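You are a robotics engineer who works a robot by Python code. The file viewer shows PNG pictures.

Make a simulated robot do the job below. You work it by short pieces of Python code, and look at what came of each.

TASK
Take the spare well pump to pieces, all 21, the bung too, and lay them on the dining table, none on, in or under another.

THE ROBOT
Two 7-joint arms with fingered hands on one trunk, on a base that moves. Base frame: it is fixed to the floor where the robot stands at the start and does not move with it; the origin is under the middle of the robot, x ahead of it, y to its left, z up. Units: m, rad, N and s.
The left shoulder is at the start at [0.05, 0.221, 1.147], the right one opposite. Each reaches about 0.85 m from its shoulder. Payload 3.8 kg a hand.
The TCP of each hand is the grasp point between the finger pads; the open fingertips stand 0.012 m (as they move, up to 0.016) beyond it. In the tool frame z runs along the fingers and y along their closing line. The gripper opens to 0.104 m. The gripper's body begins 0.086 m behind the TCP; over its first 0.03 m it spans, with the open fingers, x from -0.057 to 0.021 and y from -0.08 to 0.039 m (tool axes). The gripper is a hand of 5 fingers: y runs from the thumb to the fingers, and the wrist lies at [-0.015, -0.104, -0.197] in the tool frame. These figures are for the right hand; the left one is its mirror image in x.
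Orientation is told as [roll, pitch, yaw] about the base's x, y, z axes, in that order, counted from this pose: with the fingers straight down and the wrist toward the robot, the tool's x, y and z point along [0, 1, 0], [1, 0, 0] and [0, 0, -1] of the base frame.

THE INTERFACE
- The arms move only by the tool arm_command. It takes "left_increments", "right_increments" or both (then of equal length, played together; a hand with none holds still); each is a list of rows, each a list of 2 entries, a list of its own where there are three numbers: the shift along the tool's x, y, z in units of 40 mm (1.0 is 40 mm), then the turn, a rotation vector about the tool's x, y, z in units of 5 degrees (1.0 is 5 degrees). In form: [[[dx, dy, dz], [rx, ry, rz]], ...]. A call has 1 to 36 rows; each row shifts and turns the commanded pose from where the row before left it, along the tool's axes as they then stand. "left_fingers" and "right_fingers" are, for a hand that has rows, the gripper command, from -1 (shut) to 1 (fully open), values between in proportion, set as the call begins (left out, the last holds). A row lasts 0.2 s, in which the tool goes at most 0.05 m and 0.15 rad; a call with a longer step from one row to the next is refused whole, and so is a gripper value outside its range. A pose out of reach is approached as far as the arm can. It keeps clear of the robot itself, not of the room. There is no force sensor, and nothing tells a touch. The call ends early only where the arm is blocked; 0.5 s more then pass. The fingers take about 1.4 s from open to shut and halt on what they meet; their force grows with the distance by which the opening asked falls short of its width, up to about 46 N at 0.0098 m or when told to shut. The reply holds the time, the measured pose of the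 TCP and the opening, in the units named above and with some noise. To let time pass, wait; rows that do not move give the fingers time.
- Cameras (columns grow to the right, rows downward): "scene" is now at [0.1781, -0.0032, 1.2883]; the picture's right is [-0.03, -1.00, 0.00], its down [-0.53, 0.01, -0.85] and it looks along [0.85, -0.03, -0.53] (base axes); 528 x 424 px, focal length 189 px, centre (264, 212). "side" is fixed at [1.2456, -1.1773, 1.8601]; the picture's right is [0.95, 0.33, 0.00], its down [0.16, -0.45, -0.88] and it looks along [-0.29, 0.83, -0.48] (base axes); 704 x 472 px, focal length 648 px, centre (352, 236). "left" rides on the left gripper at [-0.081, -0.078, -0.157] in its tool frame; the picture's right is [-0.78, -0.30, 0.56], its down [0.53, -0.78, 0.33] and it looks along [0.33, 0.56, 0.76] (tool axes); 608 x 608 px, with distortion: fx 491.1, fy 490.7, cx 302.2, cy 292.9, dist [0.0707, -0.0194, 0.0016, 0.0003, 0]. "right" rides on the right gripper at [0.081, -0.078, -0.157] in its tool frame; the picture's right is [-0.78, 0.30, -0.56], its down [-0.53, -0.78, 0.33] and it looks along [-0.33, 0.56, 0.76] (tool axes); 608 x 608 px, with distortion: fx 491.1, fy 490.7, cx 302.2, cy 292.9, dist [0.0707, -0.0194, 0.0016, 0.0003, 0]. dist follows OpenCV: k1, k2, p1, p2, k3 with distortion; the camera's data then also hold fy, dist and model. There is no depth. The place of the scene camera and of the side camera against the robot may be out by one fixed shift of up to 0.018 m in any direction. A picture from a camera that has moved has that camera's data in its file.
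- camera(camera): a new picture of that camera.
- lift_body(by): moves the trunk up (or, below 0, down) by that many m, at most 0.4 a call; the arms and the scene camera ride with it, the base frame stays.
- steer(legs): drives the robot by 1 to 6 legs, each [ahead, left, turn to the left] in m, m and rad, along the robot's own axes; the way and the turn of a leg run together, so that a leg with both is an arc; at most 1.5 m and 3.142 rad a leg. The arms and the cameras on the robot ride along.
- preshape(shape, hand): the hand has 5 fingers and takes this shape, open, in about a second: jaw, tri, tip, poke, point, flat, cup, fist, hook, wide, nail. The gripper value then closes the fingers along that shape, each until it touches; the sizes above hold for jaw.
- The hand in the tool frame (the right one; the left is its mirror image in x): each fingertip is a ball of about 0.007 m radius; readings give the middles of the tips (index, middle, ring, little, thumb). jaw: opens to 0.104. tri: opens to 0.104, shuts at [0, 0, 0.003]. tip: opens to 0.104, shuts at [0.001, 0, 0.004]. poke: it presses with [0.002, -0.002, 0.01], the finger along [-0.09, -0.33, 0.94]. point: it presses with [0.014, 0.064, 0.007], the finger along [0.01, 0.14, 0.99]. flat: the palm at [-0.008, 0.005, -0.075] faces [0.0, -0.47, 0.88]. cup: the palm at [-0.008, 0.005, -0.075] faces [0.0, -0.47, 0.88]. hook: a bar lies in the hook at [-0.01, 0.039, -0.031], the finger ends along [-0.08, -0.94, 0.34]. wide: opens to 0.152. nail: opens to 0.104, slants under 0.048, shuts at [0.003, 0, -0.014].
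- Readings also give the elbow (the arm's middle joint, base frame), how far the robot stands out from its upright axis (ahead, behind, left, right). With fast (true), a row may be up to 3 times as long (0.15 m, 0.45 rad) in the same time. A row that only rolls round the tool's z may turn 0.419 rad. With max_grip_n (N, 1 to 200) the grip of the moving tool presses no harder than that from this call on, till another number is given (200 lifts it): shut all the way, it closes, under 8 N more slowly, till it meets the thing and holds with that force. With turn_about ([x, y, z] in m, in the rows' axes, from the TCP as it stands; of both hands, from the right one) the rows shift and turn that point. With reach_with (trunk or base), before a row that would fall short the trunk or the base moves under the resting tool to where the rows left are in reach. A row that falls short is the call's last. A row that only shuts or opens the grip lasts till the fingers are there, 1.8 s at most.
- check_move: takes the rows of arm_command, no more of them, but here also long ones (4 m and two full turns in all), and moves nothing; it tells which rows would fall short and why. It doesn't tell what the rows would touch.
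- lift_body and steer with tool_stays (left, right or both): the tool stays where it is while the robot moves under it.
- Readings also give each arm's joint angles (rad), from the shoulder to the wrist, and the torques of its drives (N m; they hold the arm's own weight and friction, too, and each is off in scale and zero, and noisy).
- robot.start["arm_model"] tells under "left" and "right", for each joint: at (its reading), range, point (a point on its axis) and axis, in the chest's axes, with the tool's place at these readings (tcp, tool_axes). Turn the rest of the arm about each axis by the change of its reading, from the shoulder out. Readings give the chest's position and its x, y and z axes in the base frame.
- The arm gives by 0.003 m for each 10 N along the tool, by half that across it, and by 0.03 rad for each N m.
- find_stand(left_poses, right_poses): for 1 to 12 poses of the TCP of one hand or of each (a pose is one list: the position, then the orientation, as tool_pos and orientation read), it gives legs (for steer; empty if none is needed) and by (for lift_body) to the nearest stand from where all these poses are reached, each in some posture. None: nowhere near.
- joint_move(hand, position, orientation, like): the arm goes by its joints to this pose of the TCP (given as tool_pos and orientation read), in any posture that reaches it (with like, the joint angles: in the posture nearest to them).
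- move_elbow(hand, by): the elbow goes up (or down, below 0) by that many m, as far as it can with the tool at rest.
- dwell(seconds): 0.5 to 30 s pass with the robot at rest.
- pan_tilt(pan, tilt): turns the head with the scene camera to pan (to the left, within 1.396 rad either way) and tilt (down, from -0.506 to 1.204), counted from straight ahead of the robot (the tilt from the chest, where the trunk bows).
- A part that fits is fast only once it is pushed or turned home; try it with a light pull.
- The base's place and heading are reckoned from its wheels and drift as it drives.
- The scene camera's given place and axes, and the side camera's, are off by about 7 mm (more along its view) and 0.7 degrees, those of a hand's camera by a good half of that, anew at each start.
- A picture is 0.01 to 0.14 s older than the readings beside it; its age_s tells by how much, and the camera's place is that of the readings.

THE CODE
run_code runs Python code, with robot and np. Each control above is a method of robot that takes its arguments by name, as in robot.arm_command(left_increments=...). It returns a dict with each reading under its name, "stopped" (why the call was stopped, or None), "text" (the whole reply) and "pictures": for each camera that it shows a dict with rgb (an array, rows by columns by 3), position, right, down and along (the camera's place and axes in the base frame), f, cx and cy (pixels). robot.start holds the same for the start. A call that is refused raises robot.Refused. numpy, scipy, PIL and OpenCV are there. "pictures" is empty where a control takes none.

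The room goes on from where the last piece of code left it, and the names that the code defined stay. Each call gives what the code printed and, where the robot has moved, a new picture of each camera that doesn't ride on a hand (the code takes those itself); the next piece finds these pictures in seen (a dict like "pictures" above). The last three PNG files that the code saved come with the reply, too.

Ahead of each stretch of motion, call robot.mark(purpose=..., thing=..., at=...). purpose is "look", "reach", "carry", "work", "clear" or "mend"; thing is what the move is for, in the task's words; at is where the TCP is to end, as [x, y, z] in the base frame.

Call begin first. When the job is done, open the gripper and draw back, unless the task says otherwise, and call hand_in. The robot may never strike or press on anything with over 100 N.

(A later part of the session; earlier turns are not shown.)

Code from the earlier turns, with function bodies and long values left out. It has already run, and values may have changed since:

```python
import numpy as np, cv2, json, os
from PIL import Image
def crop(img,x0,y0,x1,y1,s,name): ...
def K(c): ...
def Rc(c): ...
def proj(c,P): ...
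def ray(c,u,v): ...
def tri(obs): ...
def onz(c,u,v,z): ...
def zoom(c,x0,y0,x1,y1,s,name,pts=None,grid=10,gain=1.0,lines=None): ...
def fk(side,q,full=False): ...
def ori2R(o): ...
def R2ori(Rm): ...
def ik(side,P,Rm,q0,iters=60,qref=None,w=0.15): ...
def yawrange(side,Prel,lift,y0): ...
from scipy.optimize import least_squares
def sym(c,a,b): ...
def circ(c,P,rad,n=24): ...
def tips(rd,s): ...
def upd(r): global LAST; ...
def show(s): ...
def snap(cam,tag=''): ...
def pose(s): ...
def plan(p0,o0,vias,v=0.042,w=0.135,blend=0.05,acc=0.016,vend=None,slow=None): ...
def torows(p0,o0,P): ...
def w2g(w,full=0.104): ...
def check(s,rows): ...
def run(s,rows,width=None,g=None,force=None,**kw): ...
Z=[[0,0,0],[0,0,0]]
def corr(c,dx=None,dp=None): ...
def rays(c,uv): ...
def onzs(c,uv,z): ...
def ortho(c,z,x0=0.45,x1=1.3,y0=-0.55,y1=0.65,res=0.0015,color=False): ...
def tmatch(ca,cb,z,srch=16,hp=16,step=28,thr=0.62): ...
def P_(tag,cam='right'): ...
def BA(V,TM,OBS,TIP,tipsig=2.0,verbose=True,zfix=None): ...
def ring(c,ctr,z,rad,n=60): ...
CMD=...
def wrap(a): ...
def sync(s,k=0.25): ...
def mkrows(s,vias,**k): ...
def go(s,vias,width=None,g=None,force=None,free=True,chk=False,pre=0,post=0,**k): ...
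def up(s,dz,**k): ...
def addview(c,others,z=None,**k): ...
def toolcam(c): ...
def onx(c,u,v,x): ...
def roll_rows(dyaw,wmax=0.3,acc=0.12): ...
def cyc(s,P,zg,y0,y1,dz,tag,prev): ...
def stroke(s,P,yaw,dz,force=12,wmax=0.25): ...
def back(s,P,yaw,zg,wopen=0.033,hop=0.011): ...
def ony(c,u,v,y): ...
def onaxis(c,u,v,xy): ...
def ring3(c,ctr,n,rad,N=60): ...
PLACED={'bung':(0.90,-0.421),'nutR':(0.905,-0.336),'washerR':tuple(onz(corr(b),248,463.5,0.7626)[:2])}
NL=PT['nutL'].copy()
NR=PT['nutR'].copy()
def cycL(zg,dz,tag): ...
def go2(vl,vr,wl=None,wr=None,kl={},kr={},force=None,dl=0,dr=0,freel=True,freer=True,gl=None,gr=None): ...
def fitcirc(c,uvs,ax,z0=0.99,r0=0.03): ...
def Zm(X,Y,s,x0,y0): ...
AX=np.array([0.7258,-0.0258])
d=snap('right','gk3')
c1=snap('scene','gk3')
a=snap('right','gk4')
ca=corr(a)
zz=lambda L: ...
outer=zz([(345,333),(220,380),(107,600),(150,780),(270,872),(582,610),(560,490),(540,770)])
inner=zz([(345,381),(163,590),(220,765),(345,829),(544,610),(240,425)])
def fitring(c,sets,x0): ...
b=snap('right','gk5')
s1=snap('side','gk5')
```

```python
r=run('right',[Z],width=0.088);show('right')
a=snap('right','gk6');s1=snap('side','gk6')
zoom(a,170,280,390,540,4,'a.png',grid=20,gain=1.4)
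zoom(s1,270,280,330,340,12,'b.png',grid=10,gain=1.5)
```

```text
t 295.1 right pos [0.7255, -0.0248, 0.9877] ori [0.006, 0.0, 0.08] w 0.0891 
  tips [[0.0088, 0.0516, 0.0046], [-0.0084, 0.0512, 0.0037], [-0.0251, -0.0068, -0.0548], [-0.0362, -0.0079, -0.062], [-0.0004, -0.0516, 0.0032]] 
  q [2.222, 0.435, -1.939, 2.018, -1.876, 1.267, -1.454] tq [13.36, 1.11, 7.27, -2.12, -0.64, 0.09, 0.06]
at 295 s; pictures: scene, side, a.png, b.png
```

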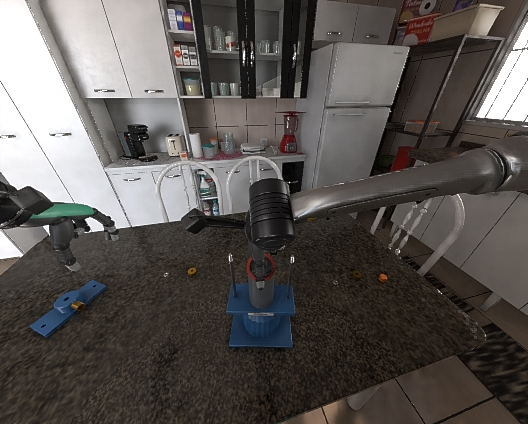

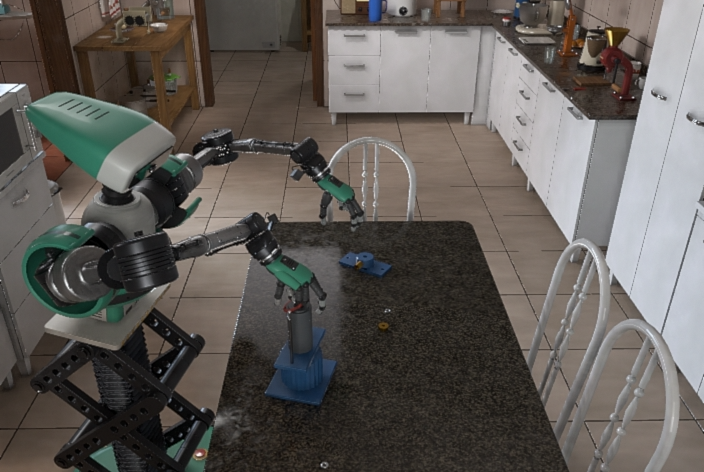

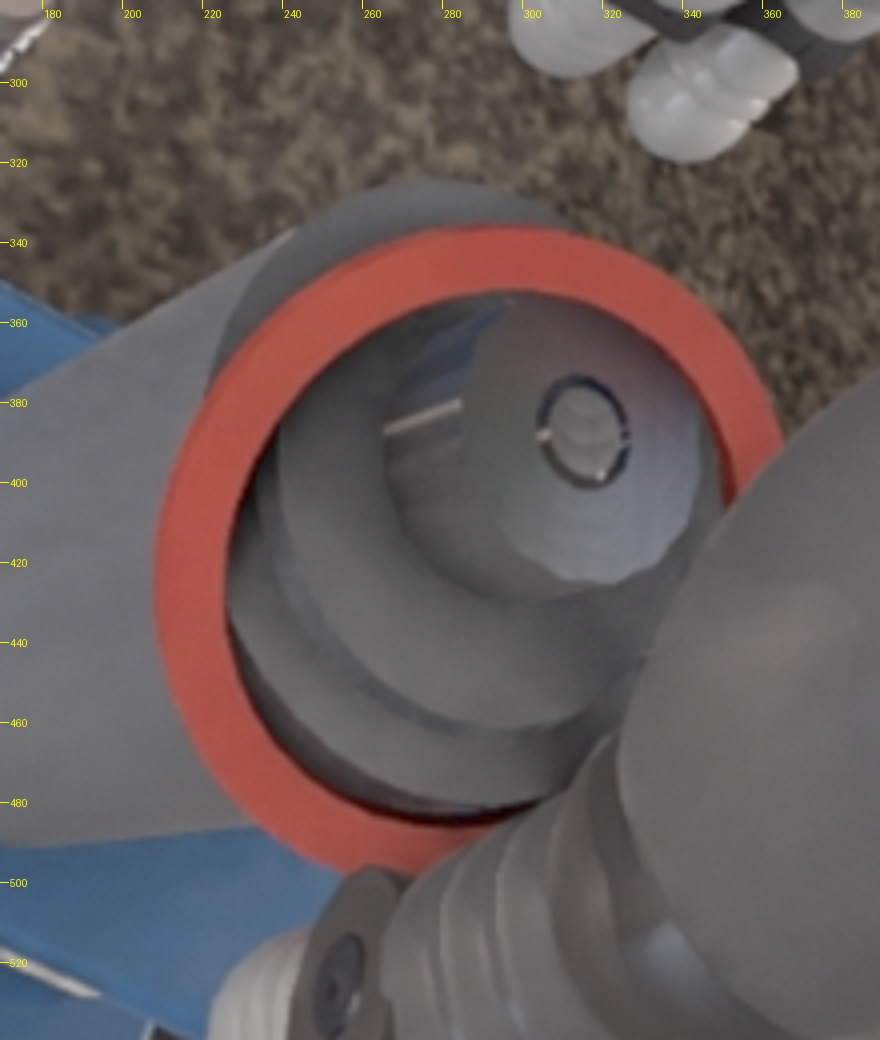

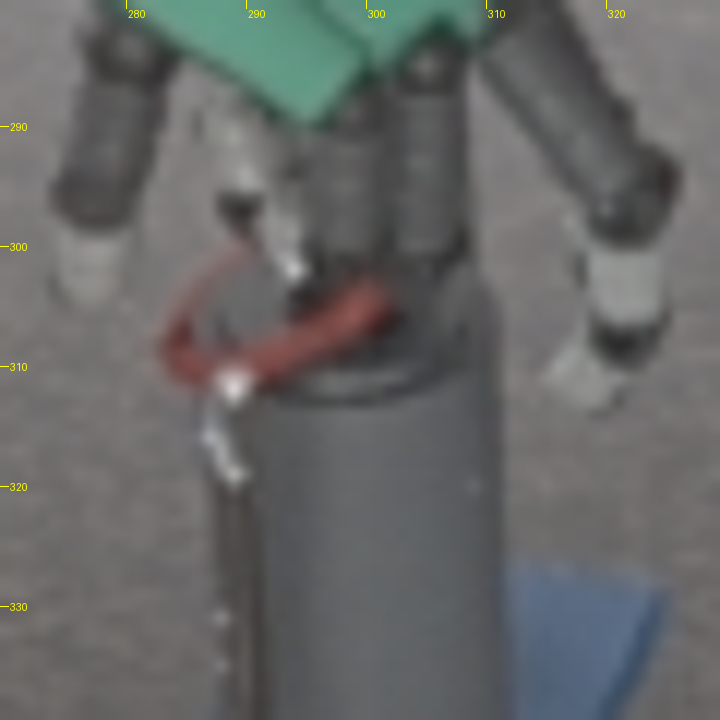

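```python
ca=corr(a)
zz=lambda L:[Zm(X,Y,4,170,280) for X,Y in L]
outer=zz([(500,226),(350,262),(230,370),(157,570),(195,740),(290,845),(650,270),(750,380),(780,435)]);inner=zz([(505,290),(380,322),(280,420),(224,580),(255,720),(340,797),(450,826),(620,320),(700,410),(724,480)])
x,e=fitring(ca,[(outer,0.0303),(inner,0.0246)],[0.715,-0.026,0.995,-0.5,0]);print(x,e)
n=np.array([x[3],x[4],1]);n/=np.linalg.norm(n);print(n,np.degrees(np.arccos(n[2])))
sh=onz(ca,315.3,387.3,1.0005);print('shaft',sh)
zoom(a,170,280,390,540,4,'a.png',grid=20,gain=1.4,lines=[ring3(ca,x[:3],n,0.0303),ring3(ca,x[:3],n,0.0246)])
# side camera: offset-correct with the rods
cs=dict(s1);off=np.array([288.8,311.3])-proj(cs,NR)[0];print(off, np.array([306.6,280.2])-proj(cs,NL)[0])
zoom(s1,270,280,330,340,12,'b.png',grid=10,gain=1.5,lines=[ring3(cs,x[:3],n,0.0275)+off,ring(cs,AX,0.984,0.0303)+off])
GX=x[:3].copy();GN=n.copy()
```

```text
[ 0.714  -0.0264  0.9901 -0.5137 -0.0081] 0.0006471239878819667
[-0.4569 -0.0072  0.8895] 27.191107907012558
shaft [ 0.7245 -0.0252  1.0005]
[-4.1241  0.4383] [-4.5468  0.1753]
at 295 s; pictures: a.png, b.png
```

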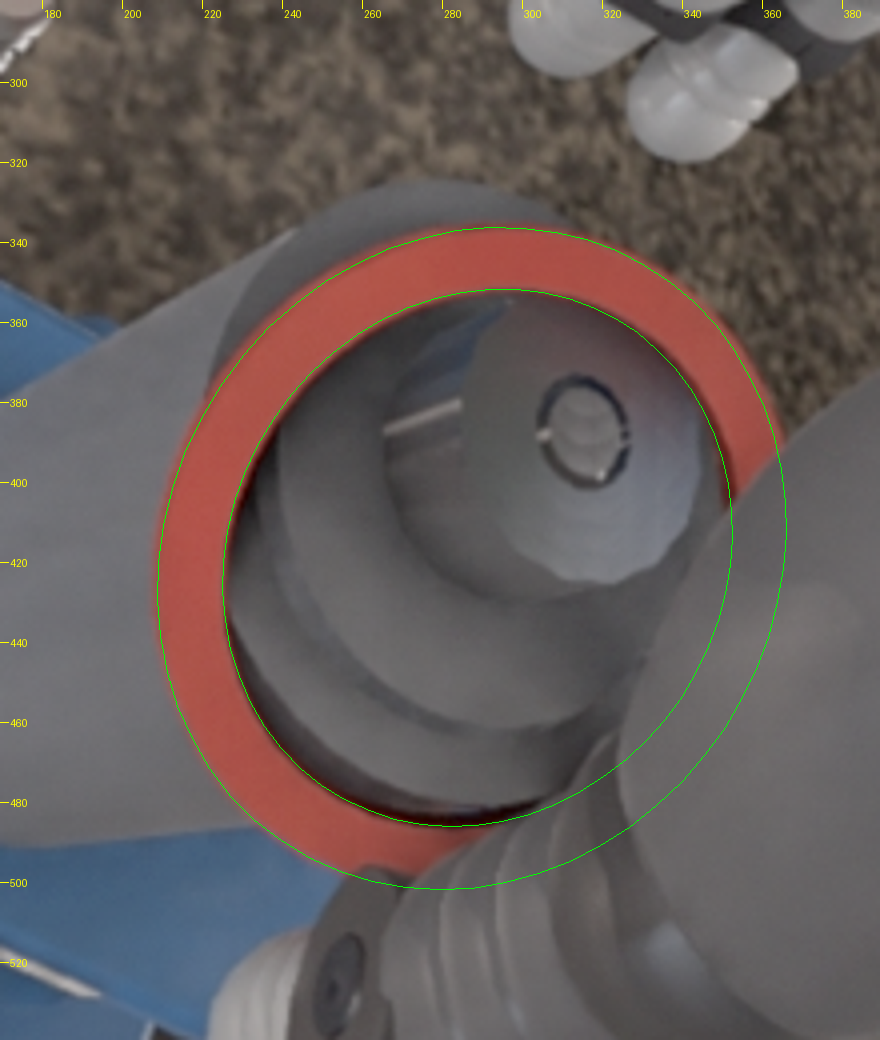

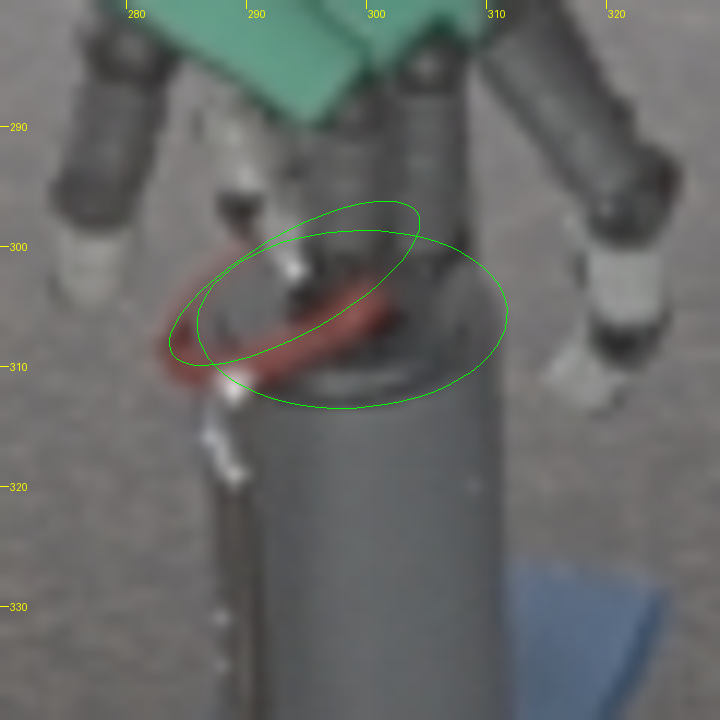

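```python
gc=np.array([0.7152,-0.0266,0.9878]);tgt=gc+0.001*GN
sync('right',0.5)
r=go('right',[(tgt,[0,-0.474,0.0])],width=0.078,w=0.11,chk=True,pre=0);show('right')
a=snap('right','gk7');s1=snap('side','gk7');ca=corr(a)
zoom(a,170,260,400,540,4,'a.png',grid=20,gain=1.4,lines=[ring3(ca,GX,GN,0.0303)])
zoom(s1,265,280,330,340,12,'b.png',grid=10,gain=1.5)
```

```text
t 297.0 right pos [0.7144, -0.0268, 0.9891] ori [-0.001, -0.478, 0.002] w 0.0796 
  tips [[0.0089, 0.0458, 0.0044], [-0.0086, 0.0457, 0.0036], [-0.0249, -0.0067, -0.0557], [-0.0362, -0.0079, -0.062], [-0.0005, -0.0476, 0.0026]] 
  q [2.264, 0.26, -2.07, 2.246, -2.342, 1.573, -0.927] tq [12.69, 1.95, 6.26, -1.41, -0.82, 0.61, -0.01]
at 297 s; pictures: scene, side, a.png, b.png
```

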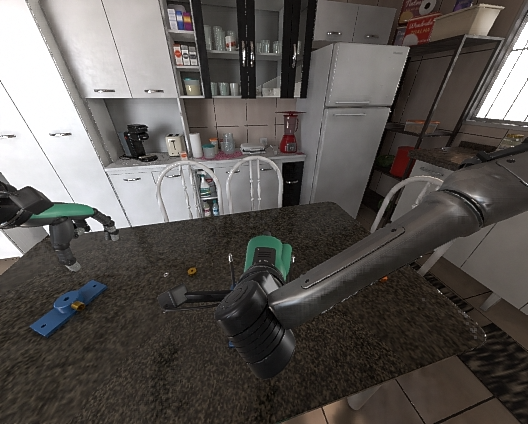

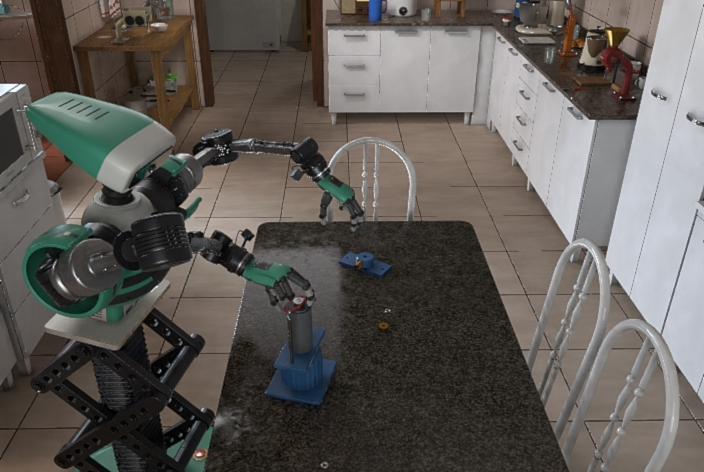

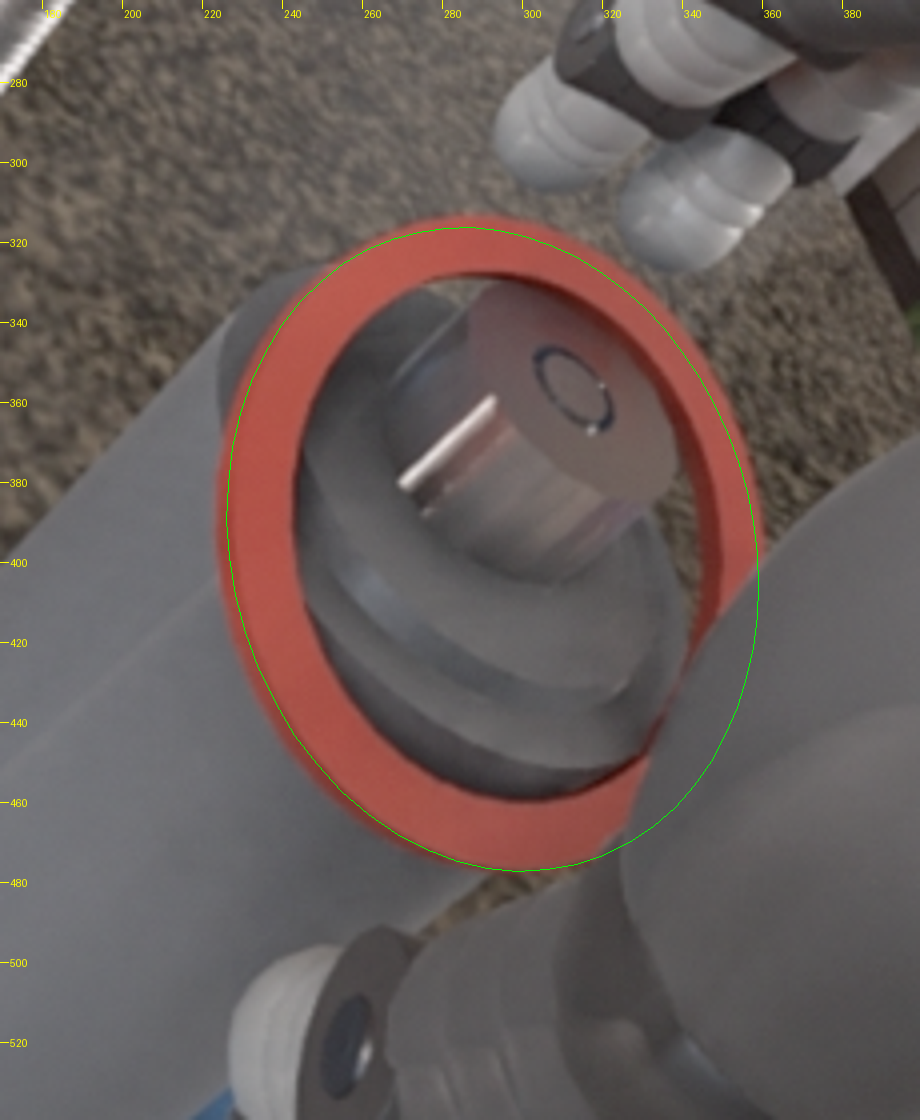

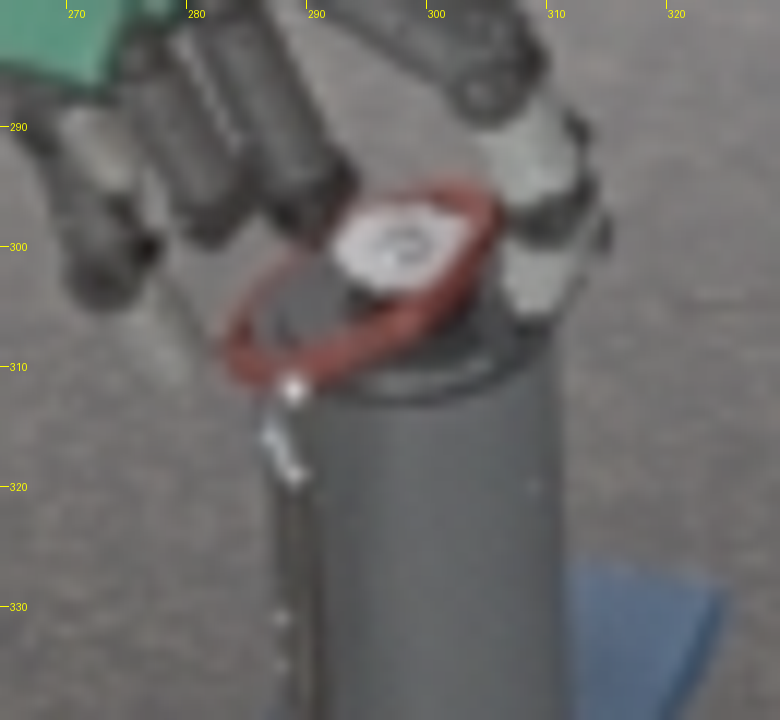

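```python
r=run('right',[Z],width=0.045,force=3);show('right')
b=snap('right','gk8');s1=snap('side','gk8')
zoom(b,170,260,400,540,4,'a.png',grid=20,gain=1.4)
zoom(s1,265,280,330,340,12,'b.png',grid=10,gain=1.5)
```

```text
t 298.3 right pos [0.7145, -0.0269, 0.9892] ori [0.001, -0.478, 0.002] w 0.0472 
  tips [[0.0092, 0.0288, 0.0034], [-0.0087, 0.0288, 0.0043], [-0.0253, -0.0067, -0.061], [-0.036, -0.0079, -0.0669], [0.0001, -0.0336, 0.0037]] 
  q [2.264, 0.262, -2.07, 2.246, -2.34, 1.571, -0.927] tq [11.76, 1.89, 6.14, -2.16, -0.75, 0.66, 0.07]
at 298 s; pictures: scene, side, a.png, b.png
```

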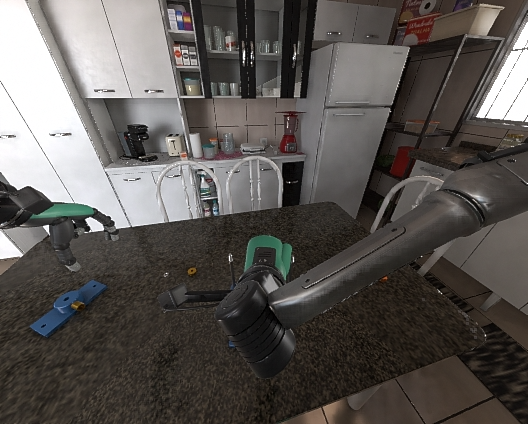

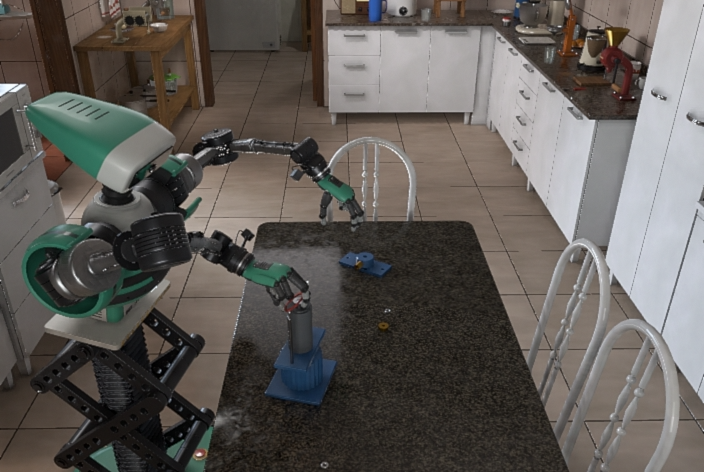

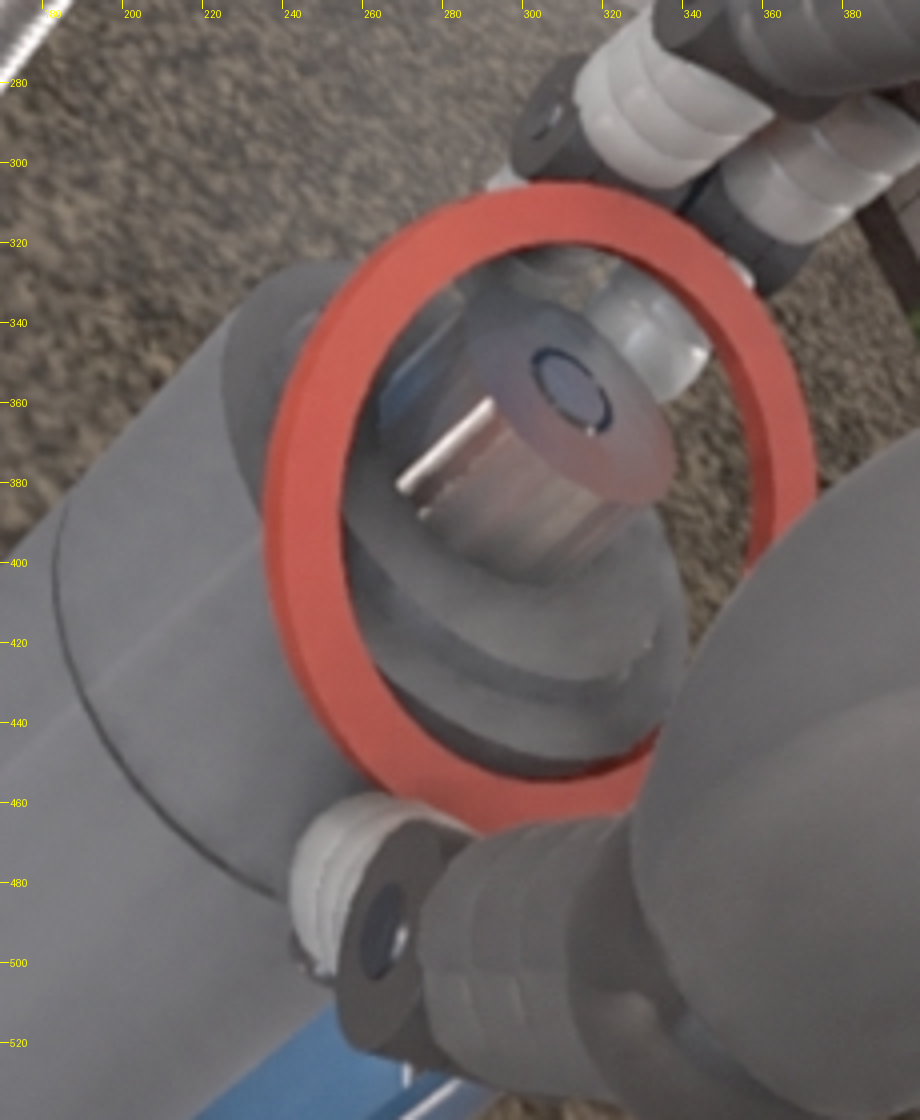

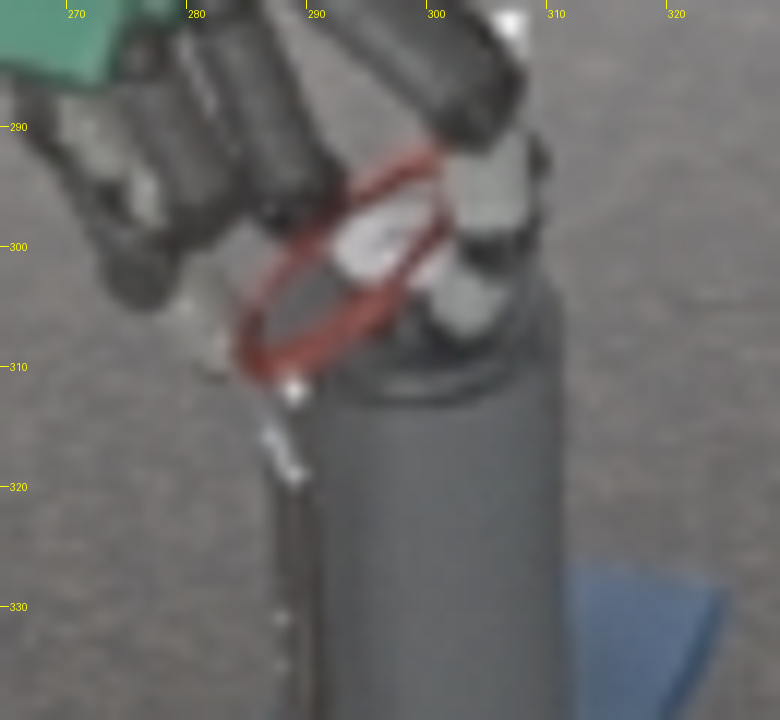

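```python
robot.mark(purpose='carry',thing='gasket',at=[0.80,-0.43,0.775])
r=up('right',0.012,v=0.004,free=False);show('right')
c=snap('right','gk9');s1=snap('side','gk9')
zoom(c,170,260,400,540,4,'a.png',grid=20,gain=1.4)
zoom(s1,265,275,330,335,12,'b.png',grid=10,gain=1.5)
```

```text
t 299.7 right pos [0.7147, -0.028, 1.0019] ori [0.001, -0.478, 0.002] w 0.0453 
  tips [[0.0077, 0.0277, 0.0046], [-0.0092, 0.0272, 0.0039], [-0.0251, -0.0064, -0.0581], [-0.037, -0.0085, -0.0643], [0.0005, -0.0353, 0.0037]] 
  q [2.286, 0.281, -2.046, 2.251, -2.314, 1.567, -0.953] tq [12.04, 1.23, 6.05, -2.08, -0.82, 0.7, 0.1]
at 300 s; pictures: scene, side, a.png, b.png
```

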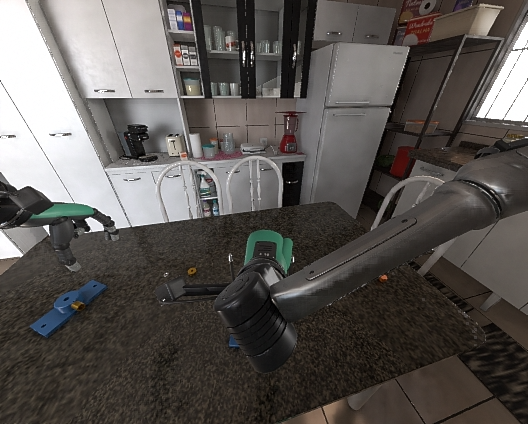

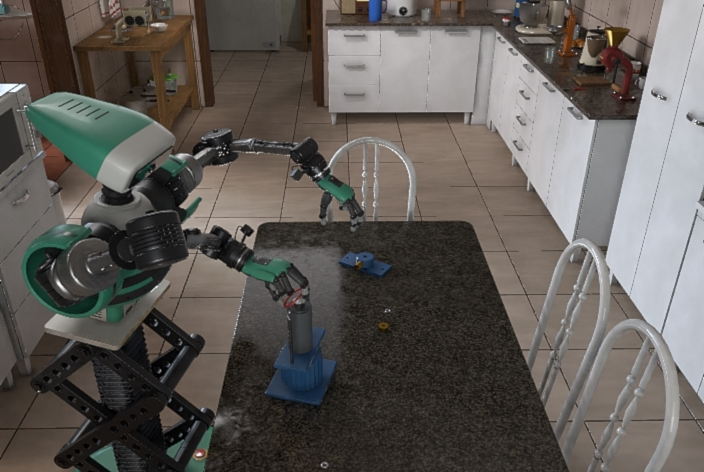

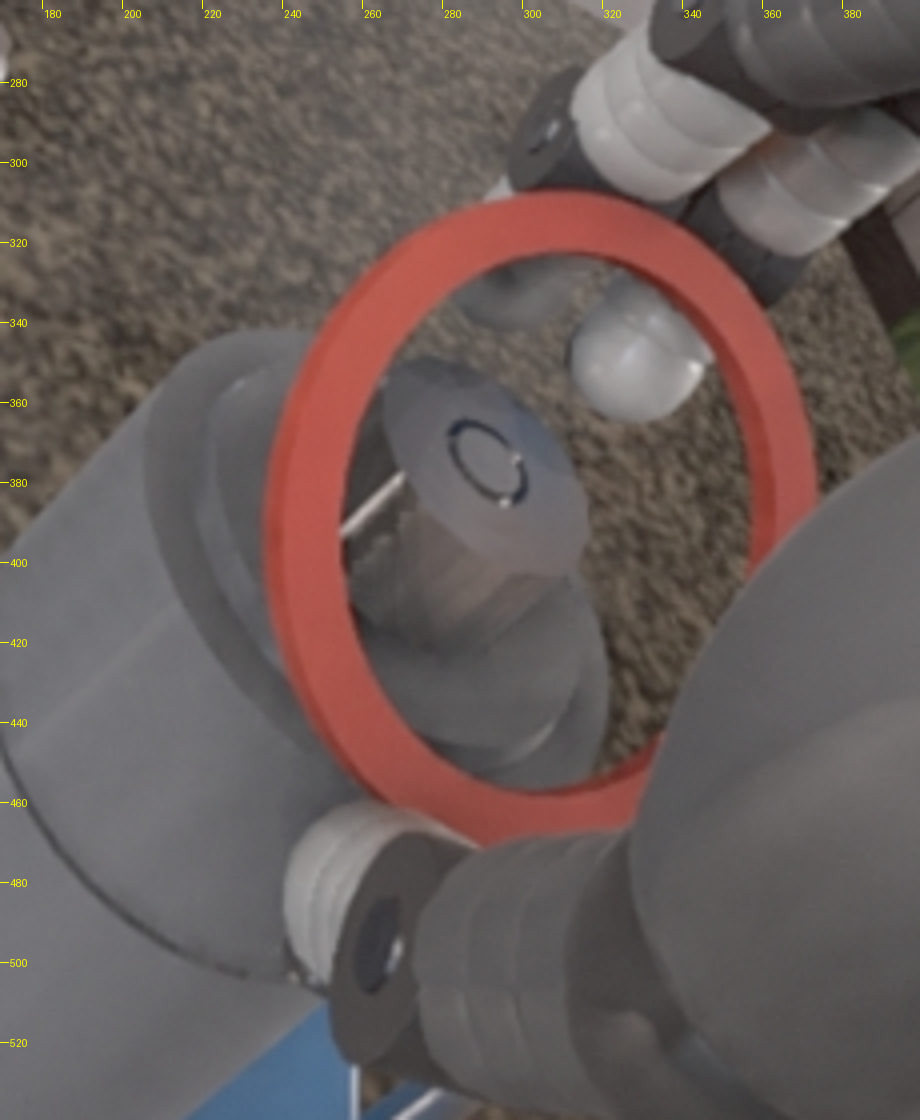

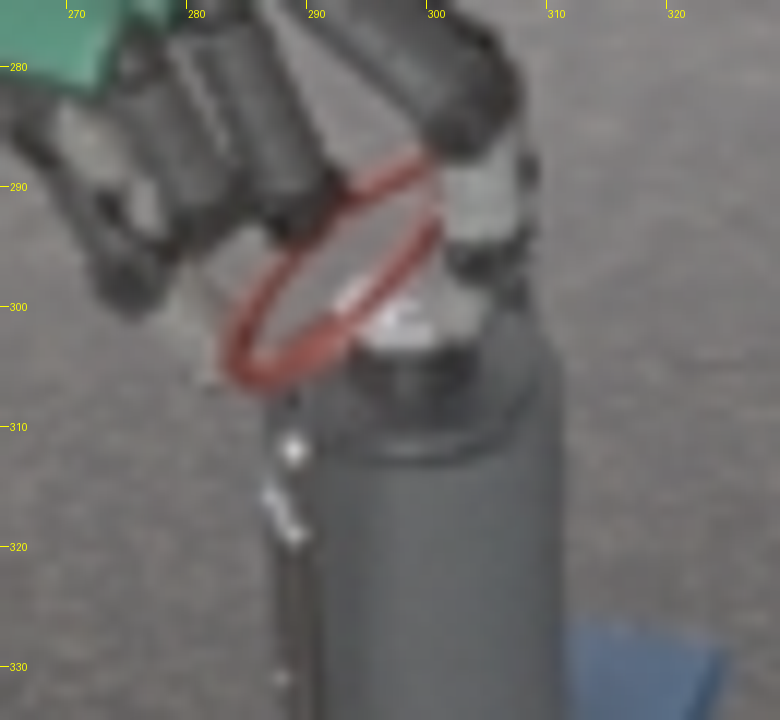

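```python
r=go('right',[([0.715,-0.027,1.065],[0,-0.42,0]),([0.77,-0.25,1.06],[0,-0.15,-0.05]),([0.805,-0.44,0.88],[0,0,-0.15]),([0.805,-0.44,0.7725],None)],chk=True,v=0.036,acc=0.011,blend=[0.025,0.08,0.06],slow=((0.01,0.008),(0.008,0.005)));show('right')
a=snap('right','gk10')
robot.mark(purpose='clear',thing='gasket',at=[0.805,-0.44,0.83])
r=run('right',[Z],width=0.08);show('right')
b=snap('right','gk11')
Image.fromarray(np.hstack([np.asarray(zoom(k,170,260,400,540,3,'a.png',grid=20,gain=1.4)) for k in (a,b)])).save('a.png')
```

```text
t 304.6 right pos [0.8073, -0.4413, 0.7727] ori [-0.001, 0.0, -0.153] w 0.044 
  tips [[0.0077, 0.0277, 0.0046], [-0.0086, 0.0261, 0.0041], [-0.0255, -0.0057, -0.0579], [-0.037, -0.0085, -0.0643], [0.0002, -0.0337, 0.0029]] 
  q [1.81, 1.388, -2.194, 1.817, -2.396, 0.668, -1.941] tq [9.34, -1.09, 7.85, 0.88, -0.46, -0.27, 0.08]
t 306.0 right pos [0.8075, -0.4414, 0.7732] ori [-0.002, -0.002, -0.153] w 0.082 
  tips [[0.009, 0.0462, 0.0042], [-0.0094, 0.0469, 0.0046], [-0.0248, -0.0073, -0.0564], [-0.0355, -0.0084, -0.0621], [0.0002, -0.0474, 0.0026]] 
  q [1.812, 1.388, -2.194, 1.817, -2.396, 0.668, -1.941] tq [9.77, -1.08, 7.85, 0.83, -0.35, -0.26, 0.03]
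at 306 s; pictures: scene, side, a.png
```

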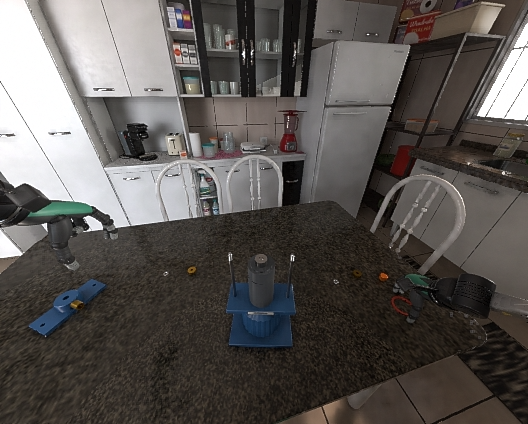

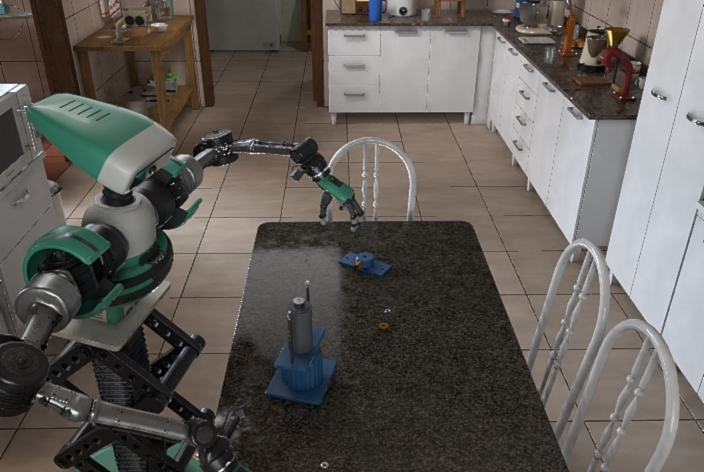

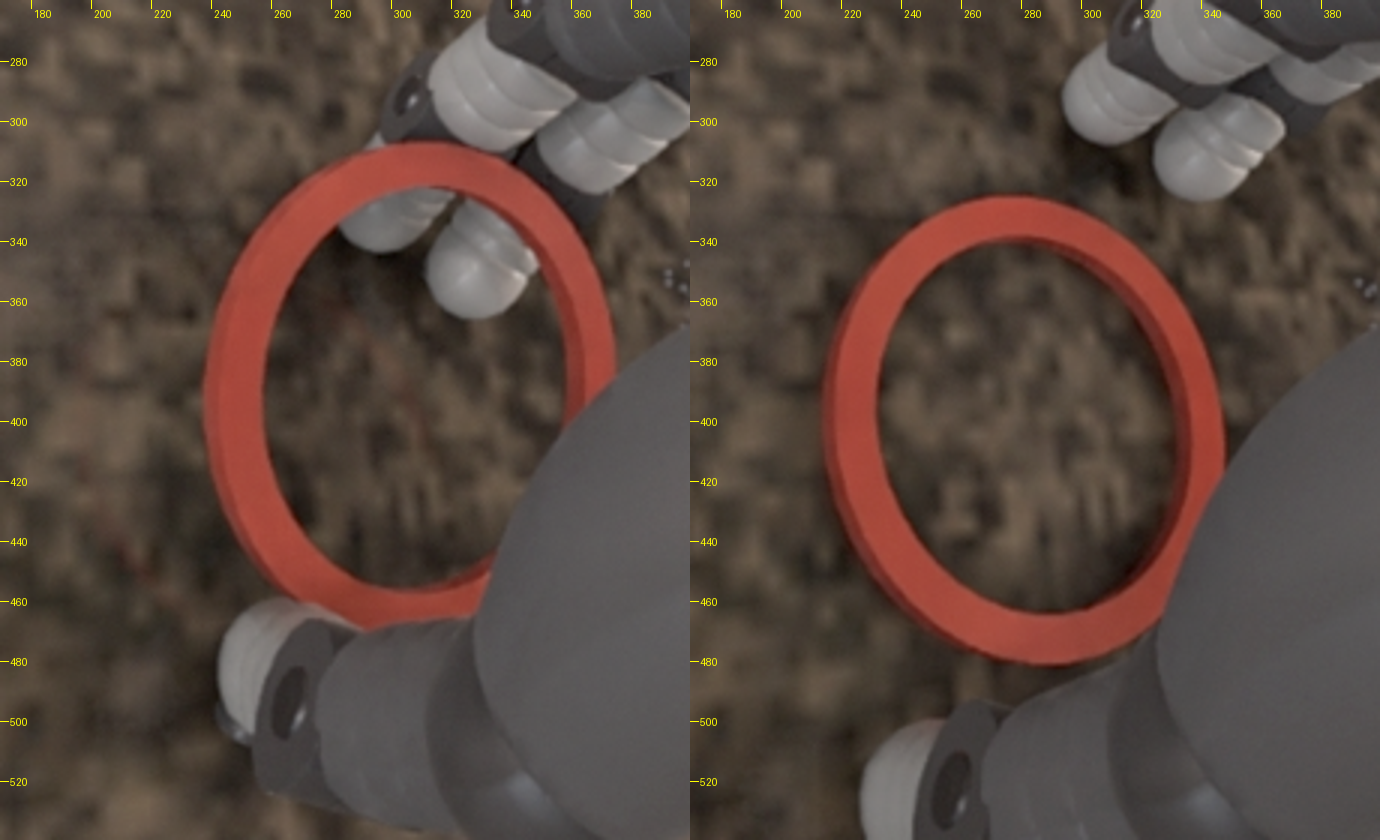

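```python
PLACED['gasket']=(0.804,-0.441)
sync('right',0.5)
for y0 in (-2.0,-4.7):
    vias=[([0.805,-0.44,0.84],None),([0.77,-0.24,1.07],[0,0,-0.8]),([AX[0],AX[1],1.06],[0,0,y0+0.2]),([AX[0],AX[1],0.999],[0,0,y0])]
    rows=torows(*CMD['right'],plan(*CMD['right'],vias,w=0.45,v=0.12,acc=0.08))
    rows+=roll_rows(0.9-y0,0.41,0.41);print(len(rows),check('right',rows))
```

```text
16 every row is in reach
right fingertips at the last pose, as now bent (base frame): [[0.746, 0.016, 0.995], [0.76, 0.005, 0.995], [0.739, -0.047, 1.055], [0.747, -0.055, 1.061], [0.694, -0.064, 0.996]]
28 every row is in reach
right fingertips at the last pose, as now bent (base frame): [[0.746, 0.016, 0.995], [0.76, 0.005, 0.995], [0.739, -0.047, 1.055], [0.747, -0.055, 1.061], [0.694, -0.064, 0.996]]
at 306 s; pictures: scene, side
```

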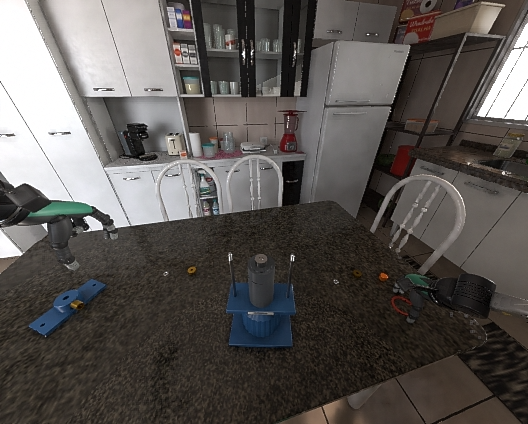

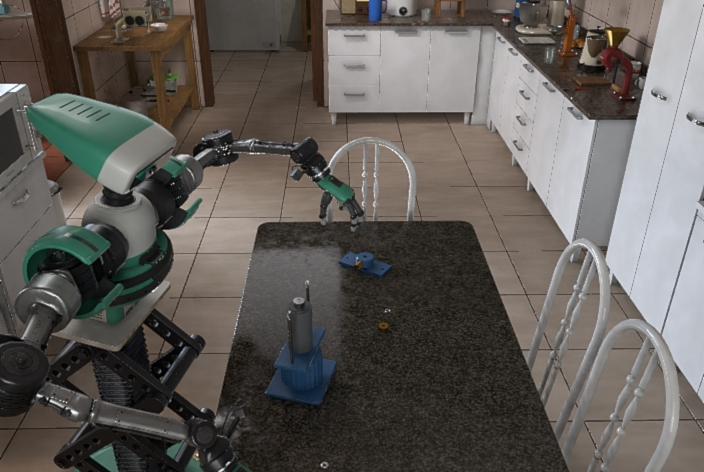

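```python
robot.mark(purpose='reach',thing='shaft nut',at=[AX[0],AX[1],0.9995])
r=go('right',[([0.805,-0.44,0.83],None)],post=0) if False else None
r=go('right',[([0.805,-0.44,0.85],None),([0.77,-0.24,1.07],[0,0,-0.8]),([AX[0],AX[1],1.07],[0,0,-1.9]),([AX[0],AX[1],1.02],[0,0,-2.0])],blend=[0.03,0.08,0.04],w=0.145,chk=True)
a=snap('right','sn0');ca=corr(a)
zoom(a,170,260,400,540,4,'a.png',grid=20,gain=1.4,pts=proj(ca,[[AX[0],AX[1],1.0005]]))
show('right')
```

```text
t 310.5 right pos [0.7244, -0.0245, 1.0204] ori [0.002, 0.0, -1.998] w 0.0821 
  tips [[0.0088, 0.0474, 0.0043], [-0.0094, 0.0469, 0.0046], [-0.0248, -0.0073, -0.0564], [-0.0355, -0.0084, -0.0621], [0.0002, -0.0474, 0.0026]] 
  q [2.197, -0.143, -2.112, 1.052, -0.873, 2.0, -0.059] tq [16.03, 4.12, 4.7, -3.18, -0.01, 0.76, -0.01]
at 311 s; pictures: scene, side, a.png
```

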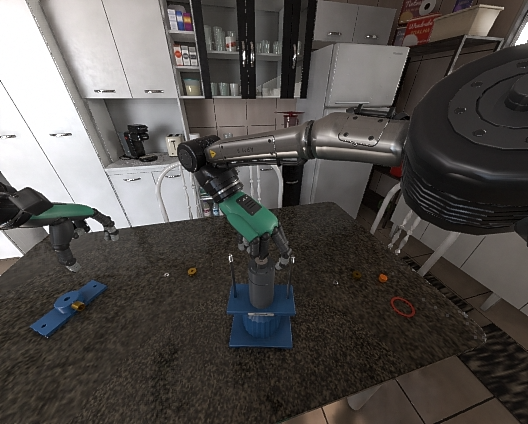

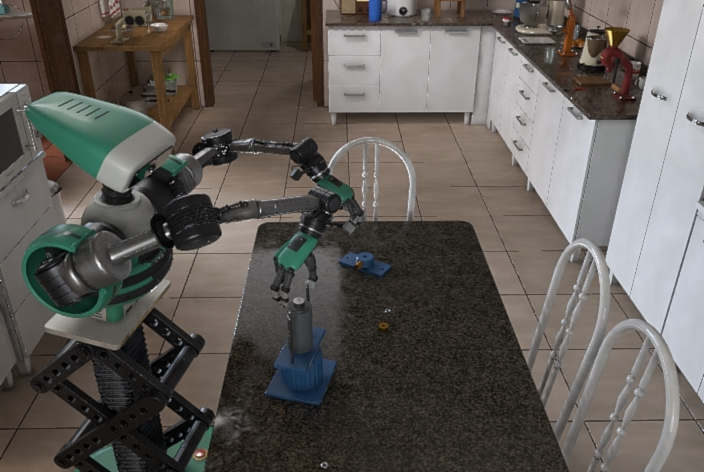

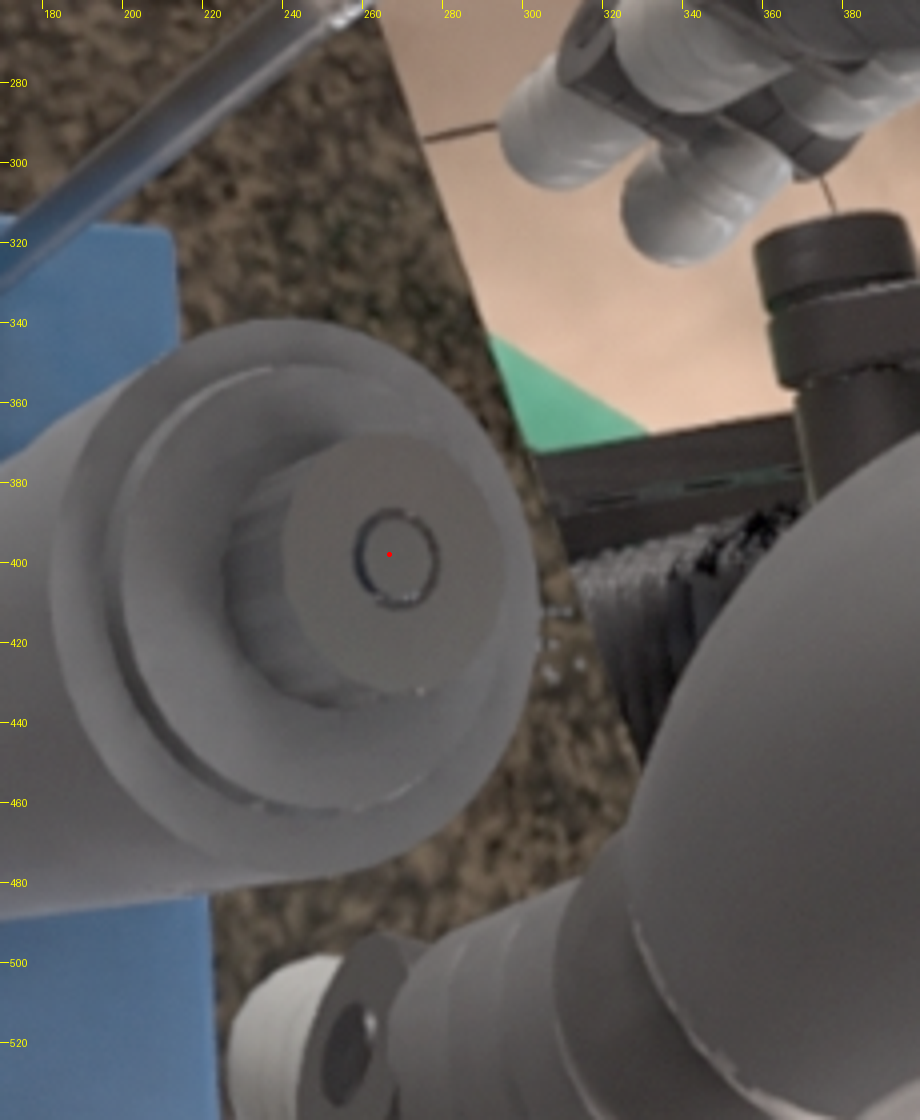

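```python
SH=onz(ca,268.7,399,1.0005);print(SH);SH[:2]=(SH[:2]+AX)/2
r=go('right',[([SH[0],SH[1],0.9993],[0,0,-2.0])],width=0.037,force=12,v=0.008,pre=2,slow=((0,0),(0.006,0.005)))
r=run('right',[Z],g=-1,force=12);show('right')
b=snap('right','sn1')
robot.mark(purpose='work',thing='shaft nut',at=[SH[0],SH[1],1.004])
r=go('right',[(CMD['right'][0]+[0,0,0.0002],[0,0,-1.215])],w=0.145,free=False);show('right')
c=snap('right','sn2')
Image.fromarray(np.hstack([np.asarray(zoom(k,230,340,350,460,6,'a.png',grid=20,gain=1.3)) for k in (b,c)])).save('a.png')
zoom(c,0,150,450,608,2,'b.png',grid=20,gain=1.3,pts=proj(corr(c),[NR,NL]))
```

```text
[ 0.725  -0.0255  1.0005]
t 314.3 right pos [0.7241, -0.0253, 0.9988] ori [0.002, -0.001, -1.994] w 0.0217 
  tips [[0.0091, 0.0158, 0.0041], [-0.009, 0.0158, 0.0039], [-0.0246, -0.008, -0.0564], [-0.0354, -0.0077, -0.063], [0.0008, -0.0186, 0.0015]] 
  q [2.121, -0.11, -2.04, 1.077, -0.965, 2.004, -0.01] tq [15.66, 2.48, 5.28, -3.71, -0.14, 0.78, 0.1]
t 316.4 right pos [0.7247, -0.0257, 0.9994] ori [0.003, -0.003, -1.217] w 0.0182 
  tips [[0.0091, 0.0158, 0.0041], [-0.0095, 0.0137, 0.0035], [-0.0246, -0.0038, -0.0651], [-0.0371, -0.0054, -0.0701], [0.0004, -0.0183, 0.0026]] 
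  q [2.199, 0.016, -1.957, 1.471, -1.349, 1.852, -0.525] tq [15.33, 3.08, 6.89, -3.48, -0.34, 0.59, 0.08]
at 316 s; pictures: scene, side, a.png, b.png
```

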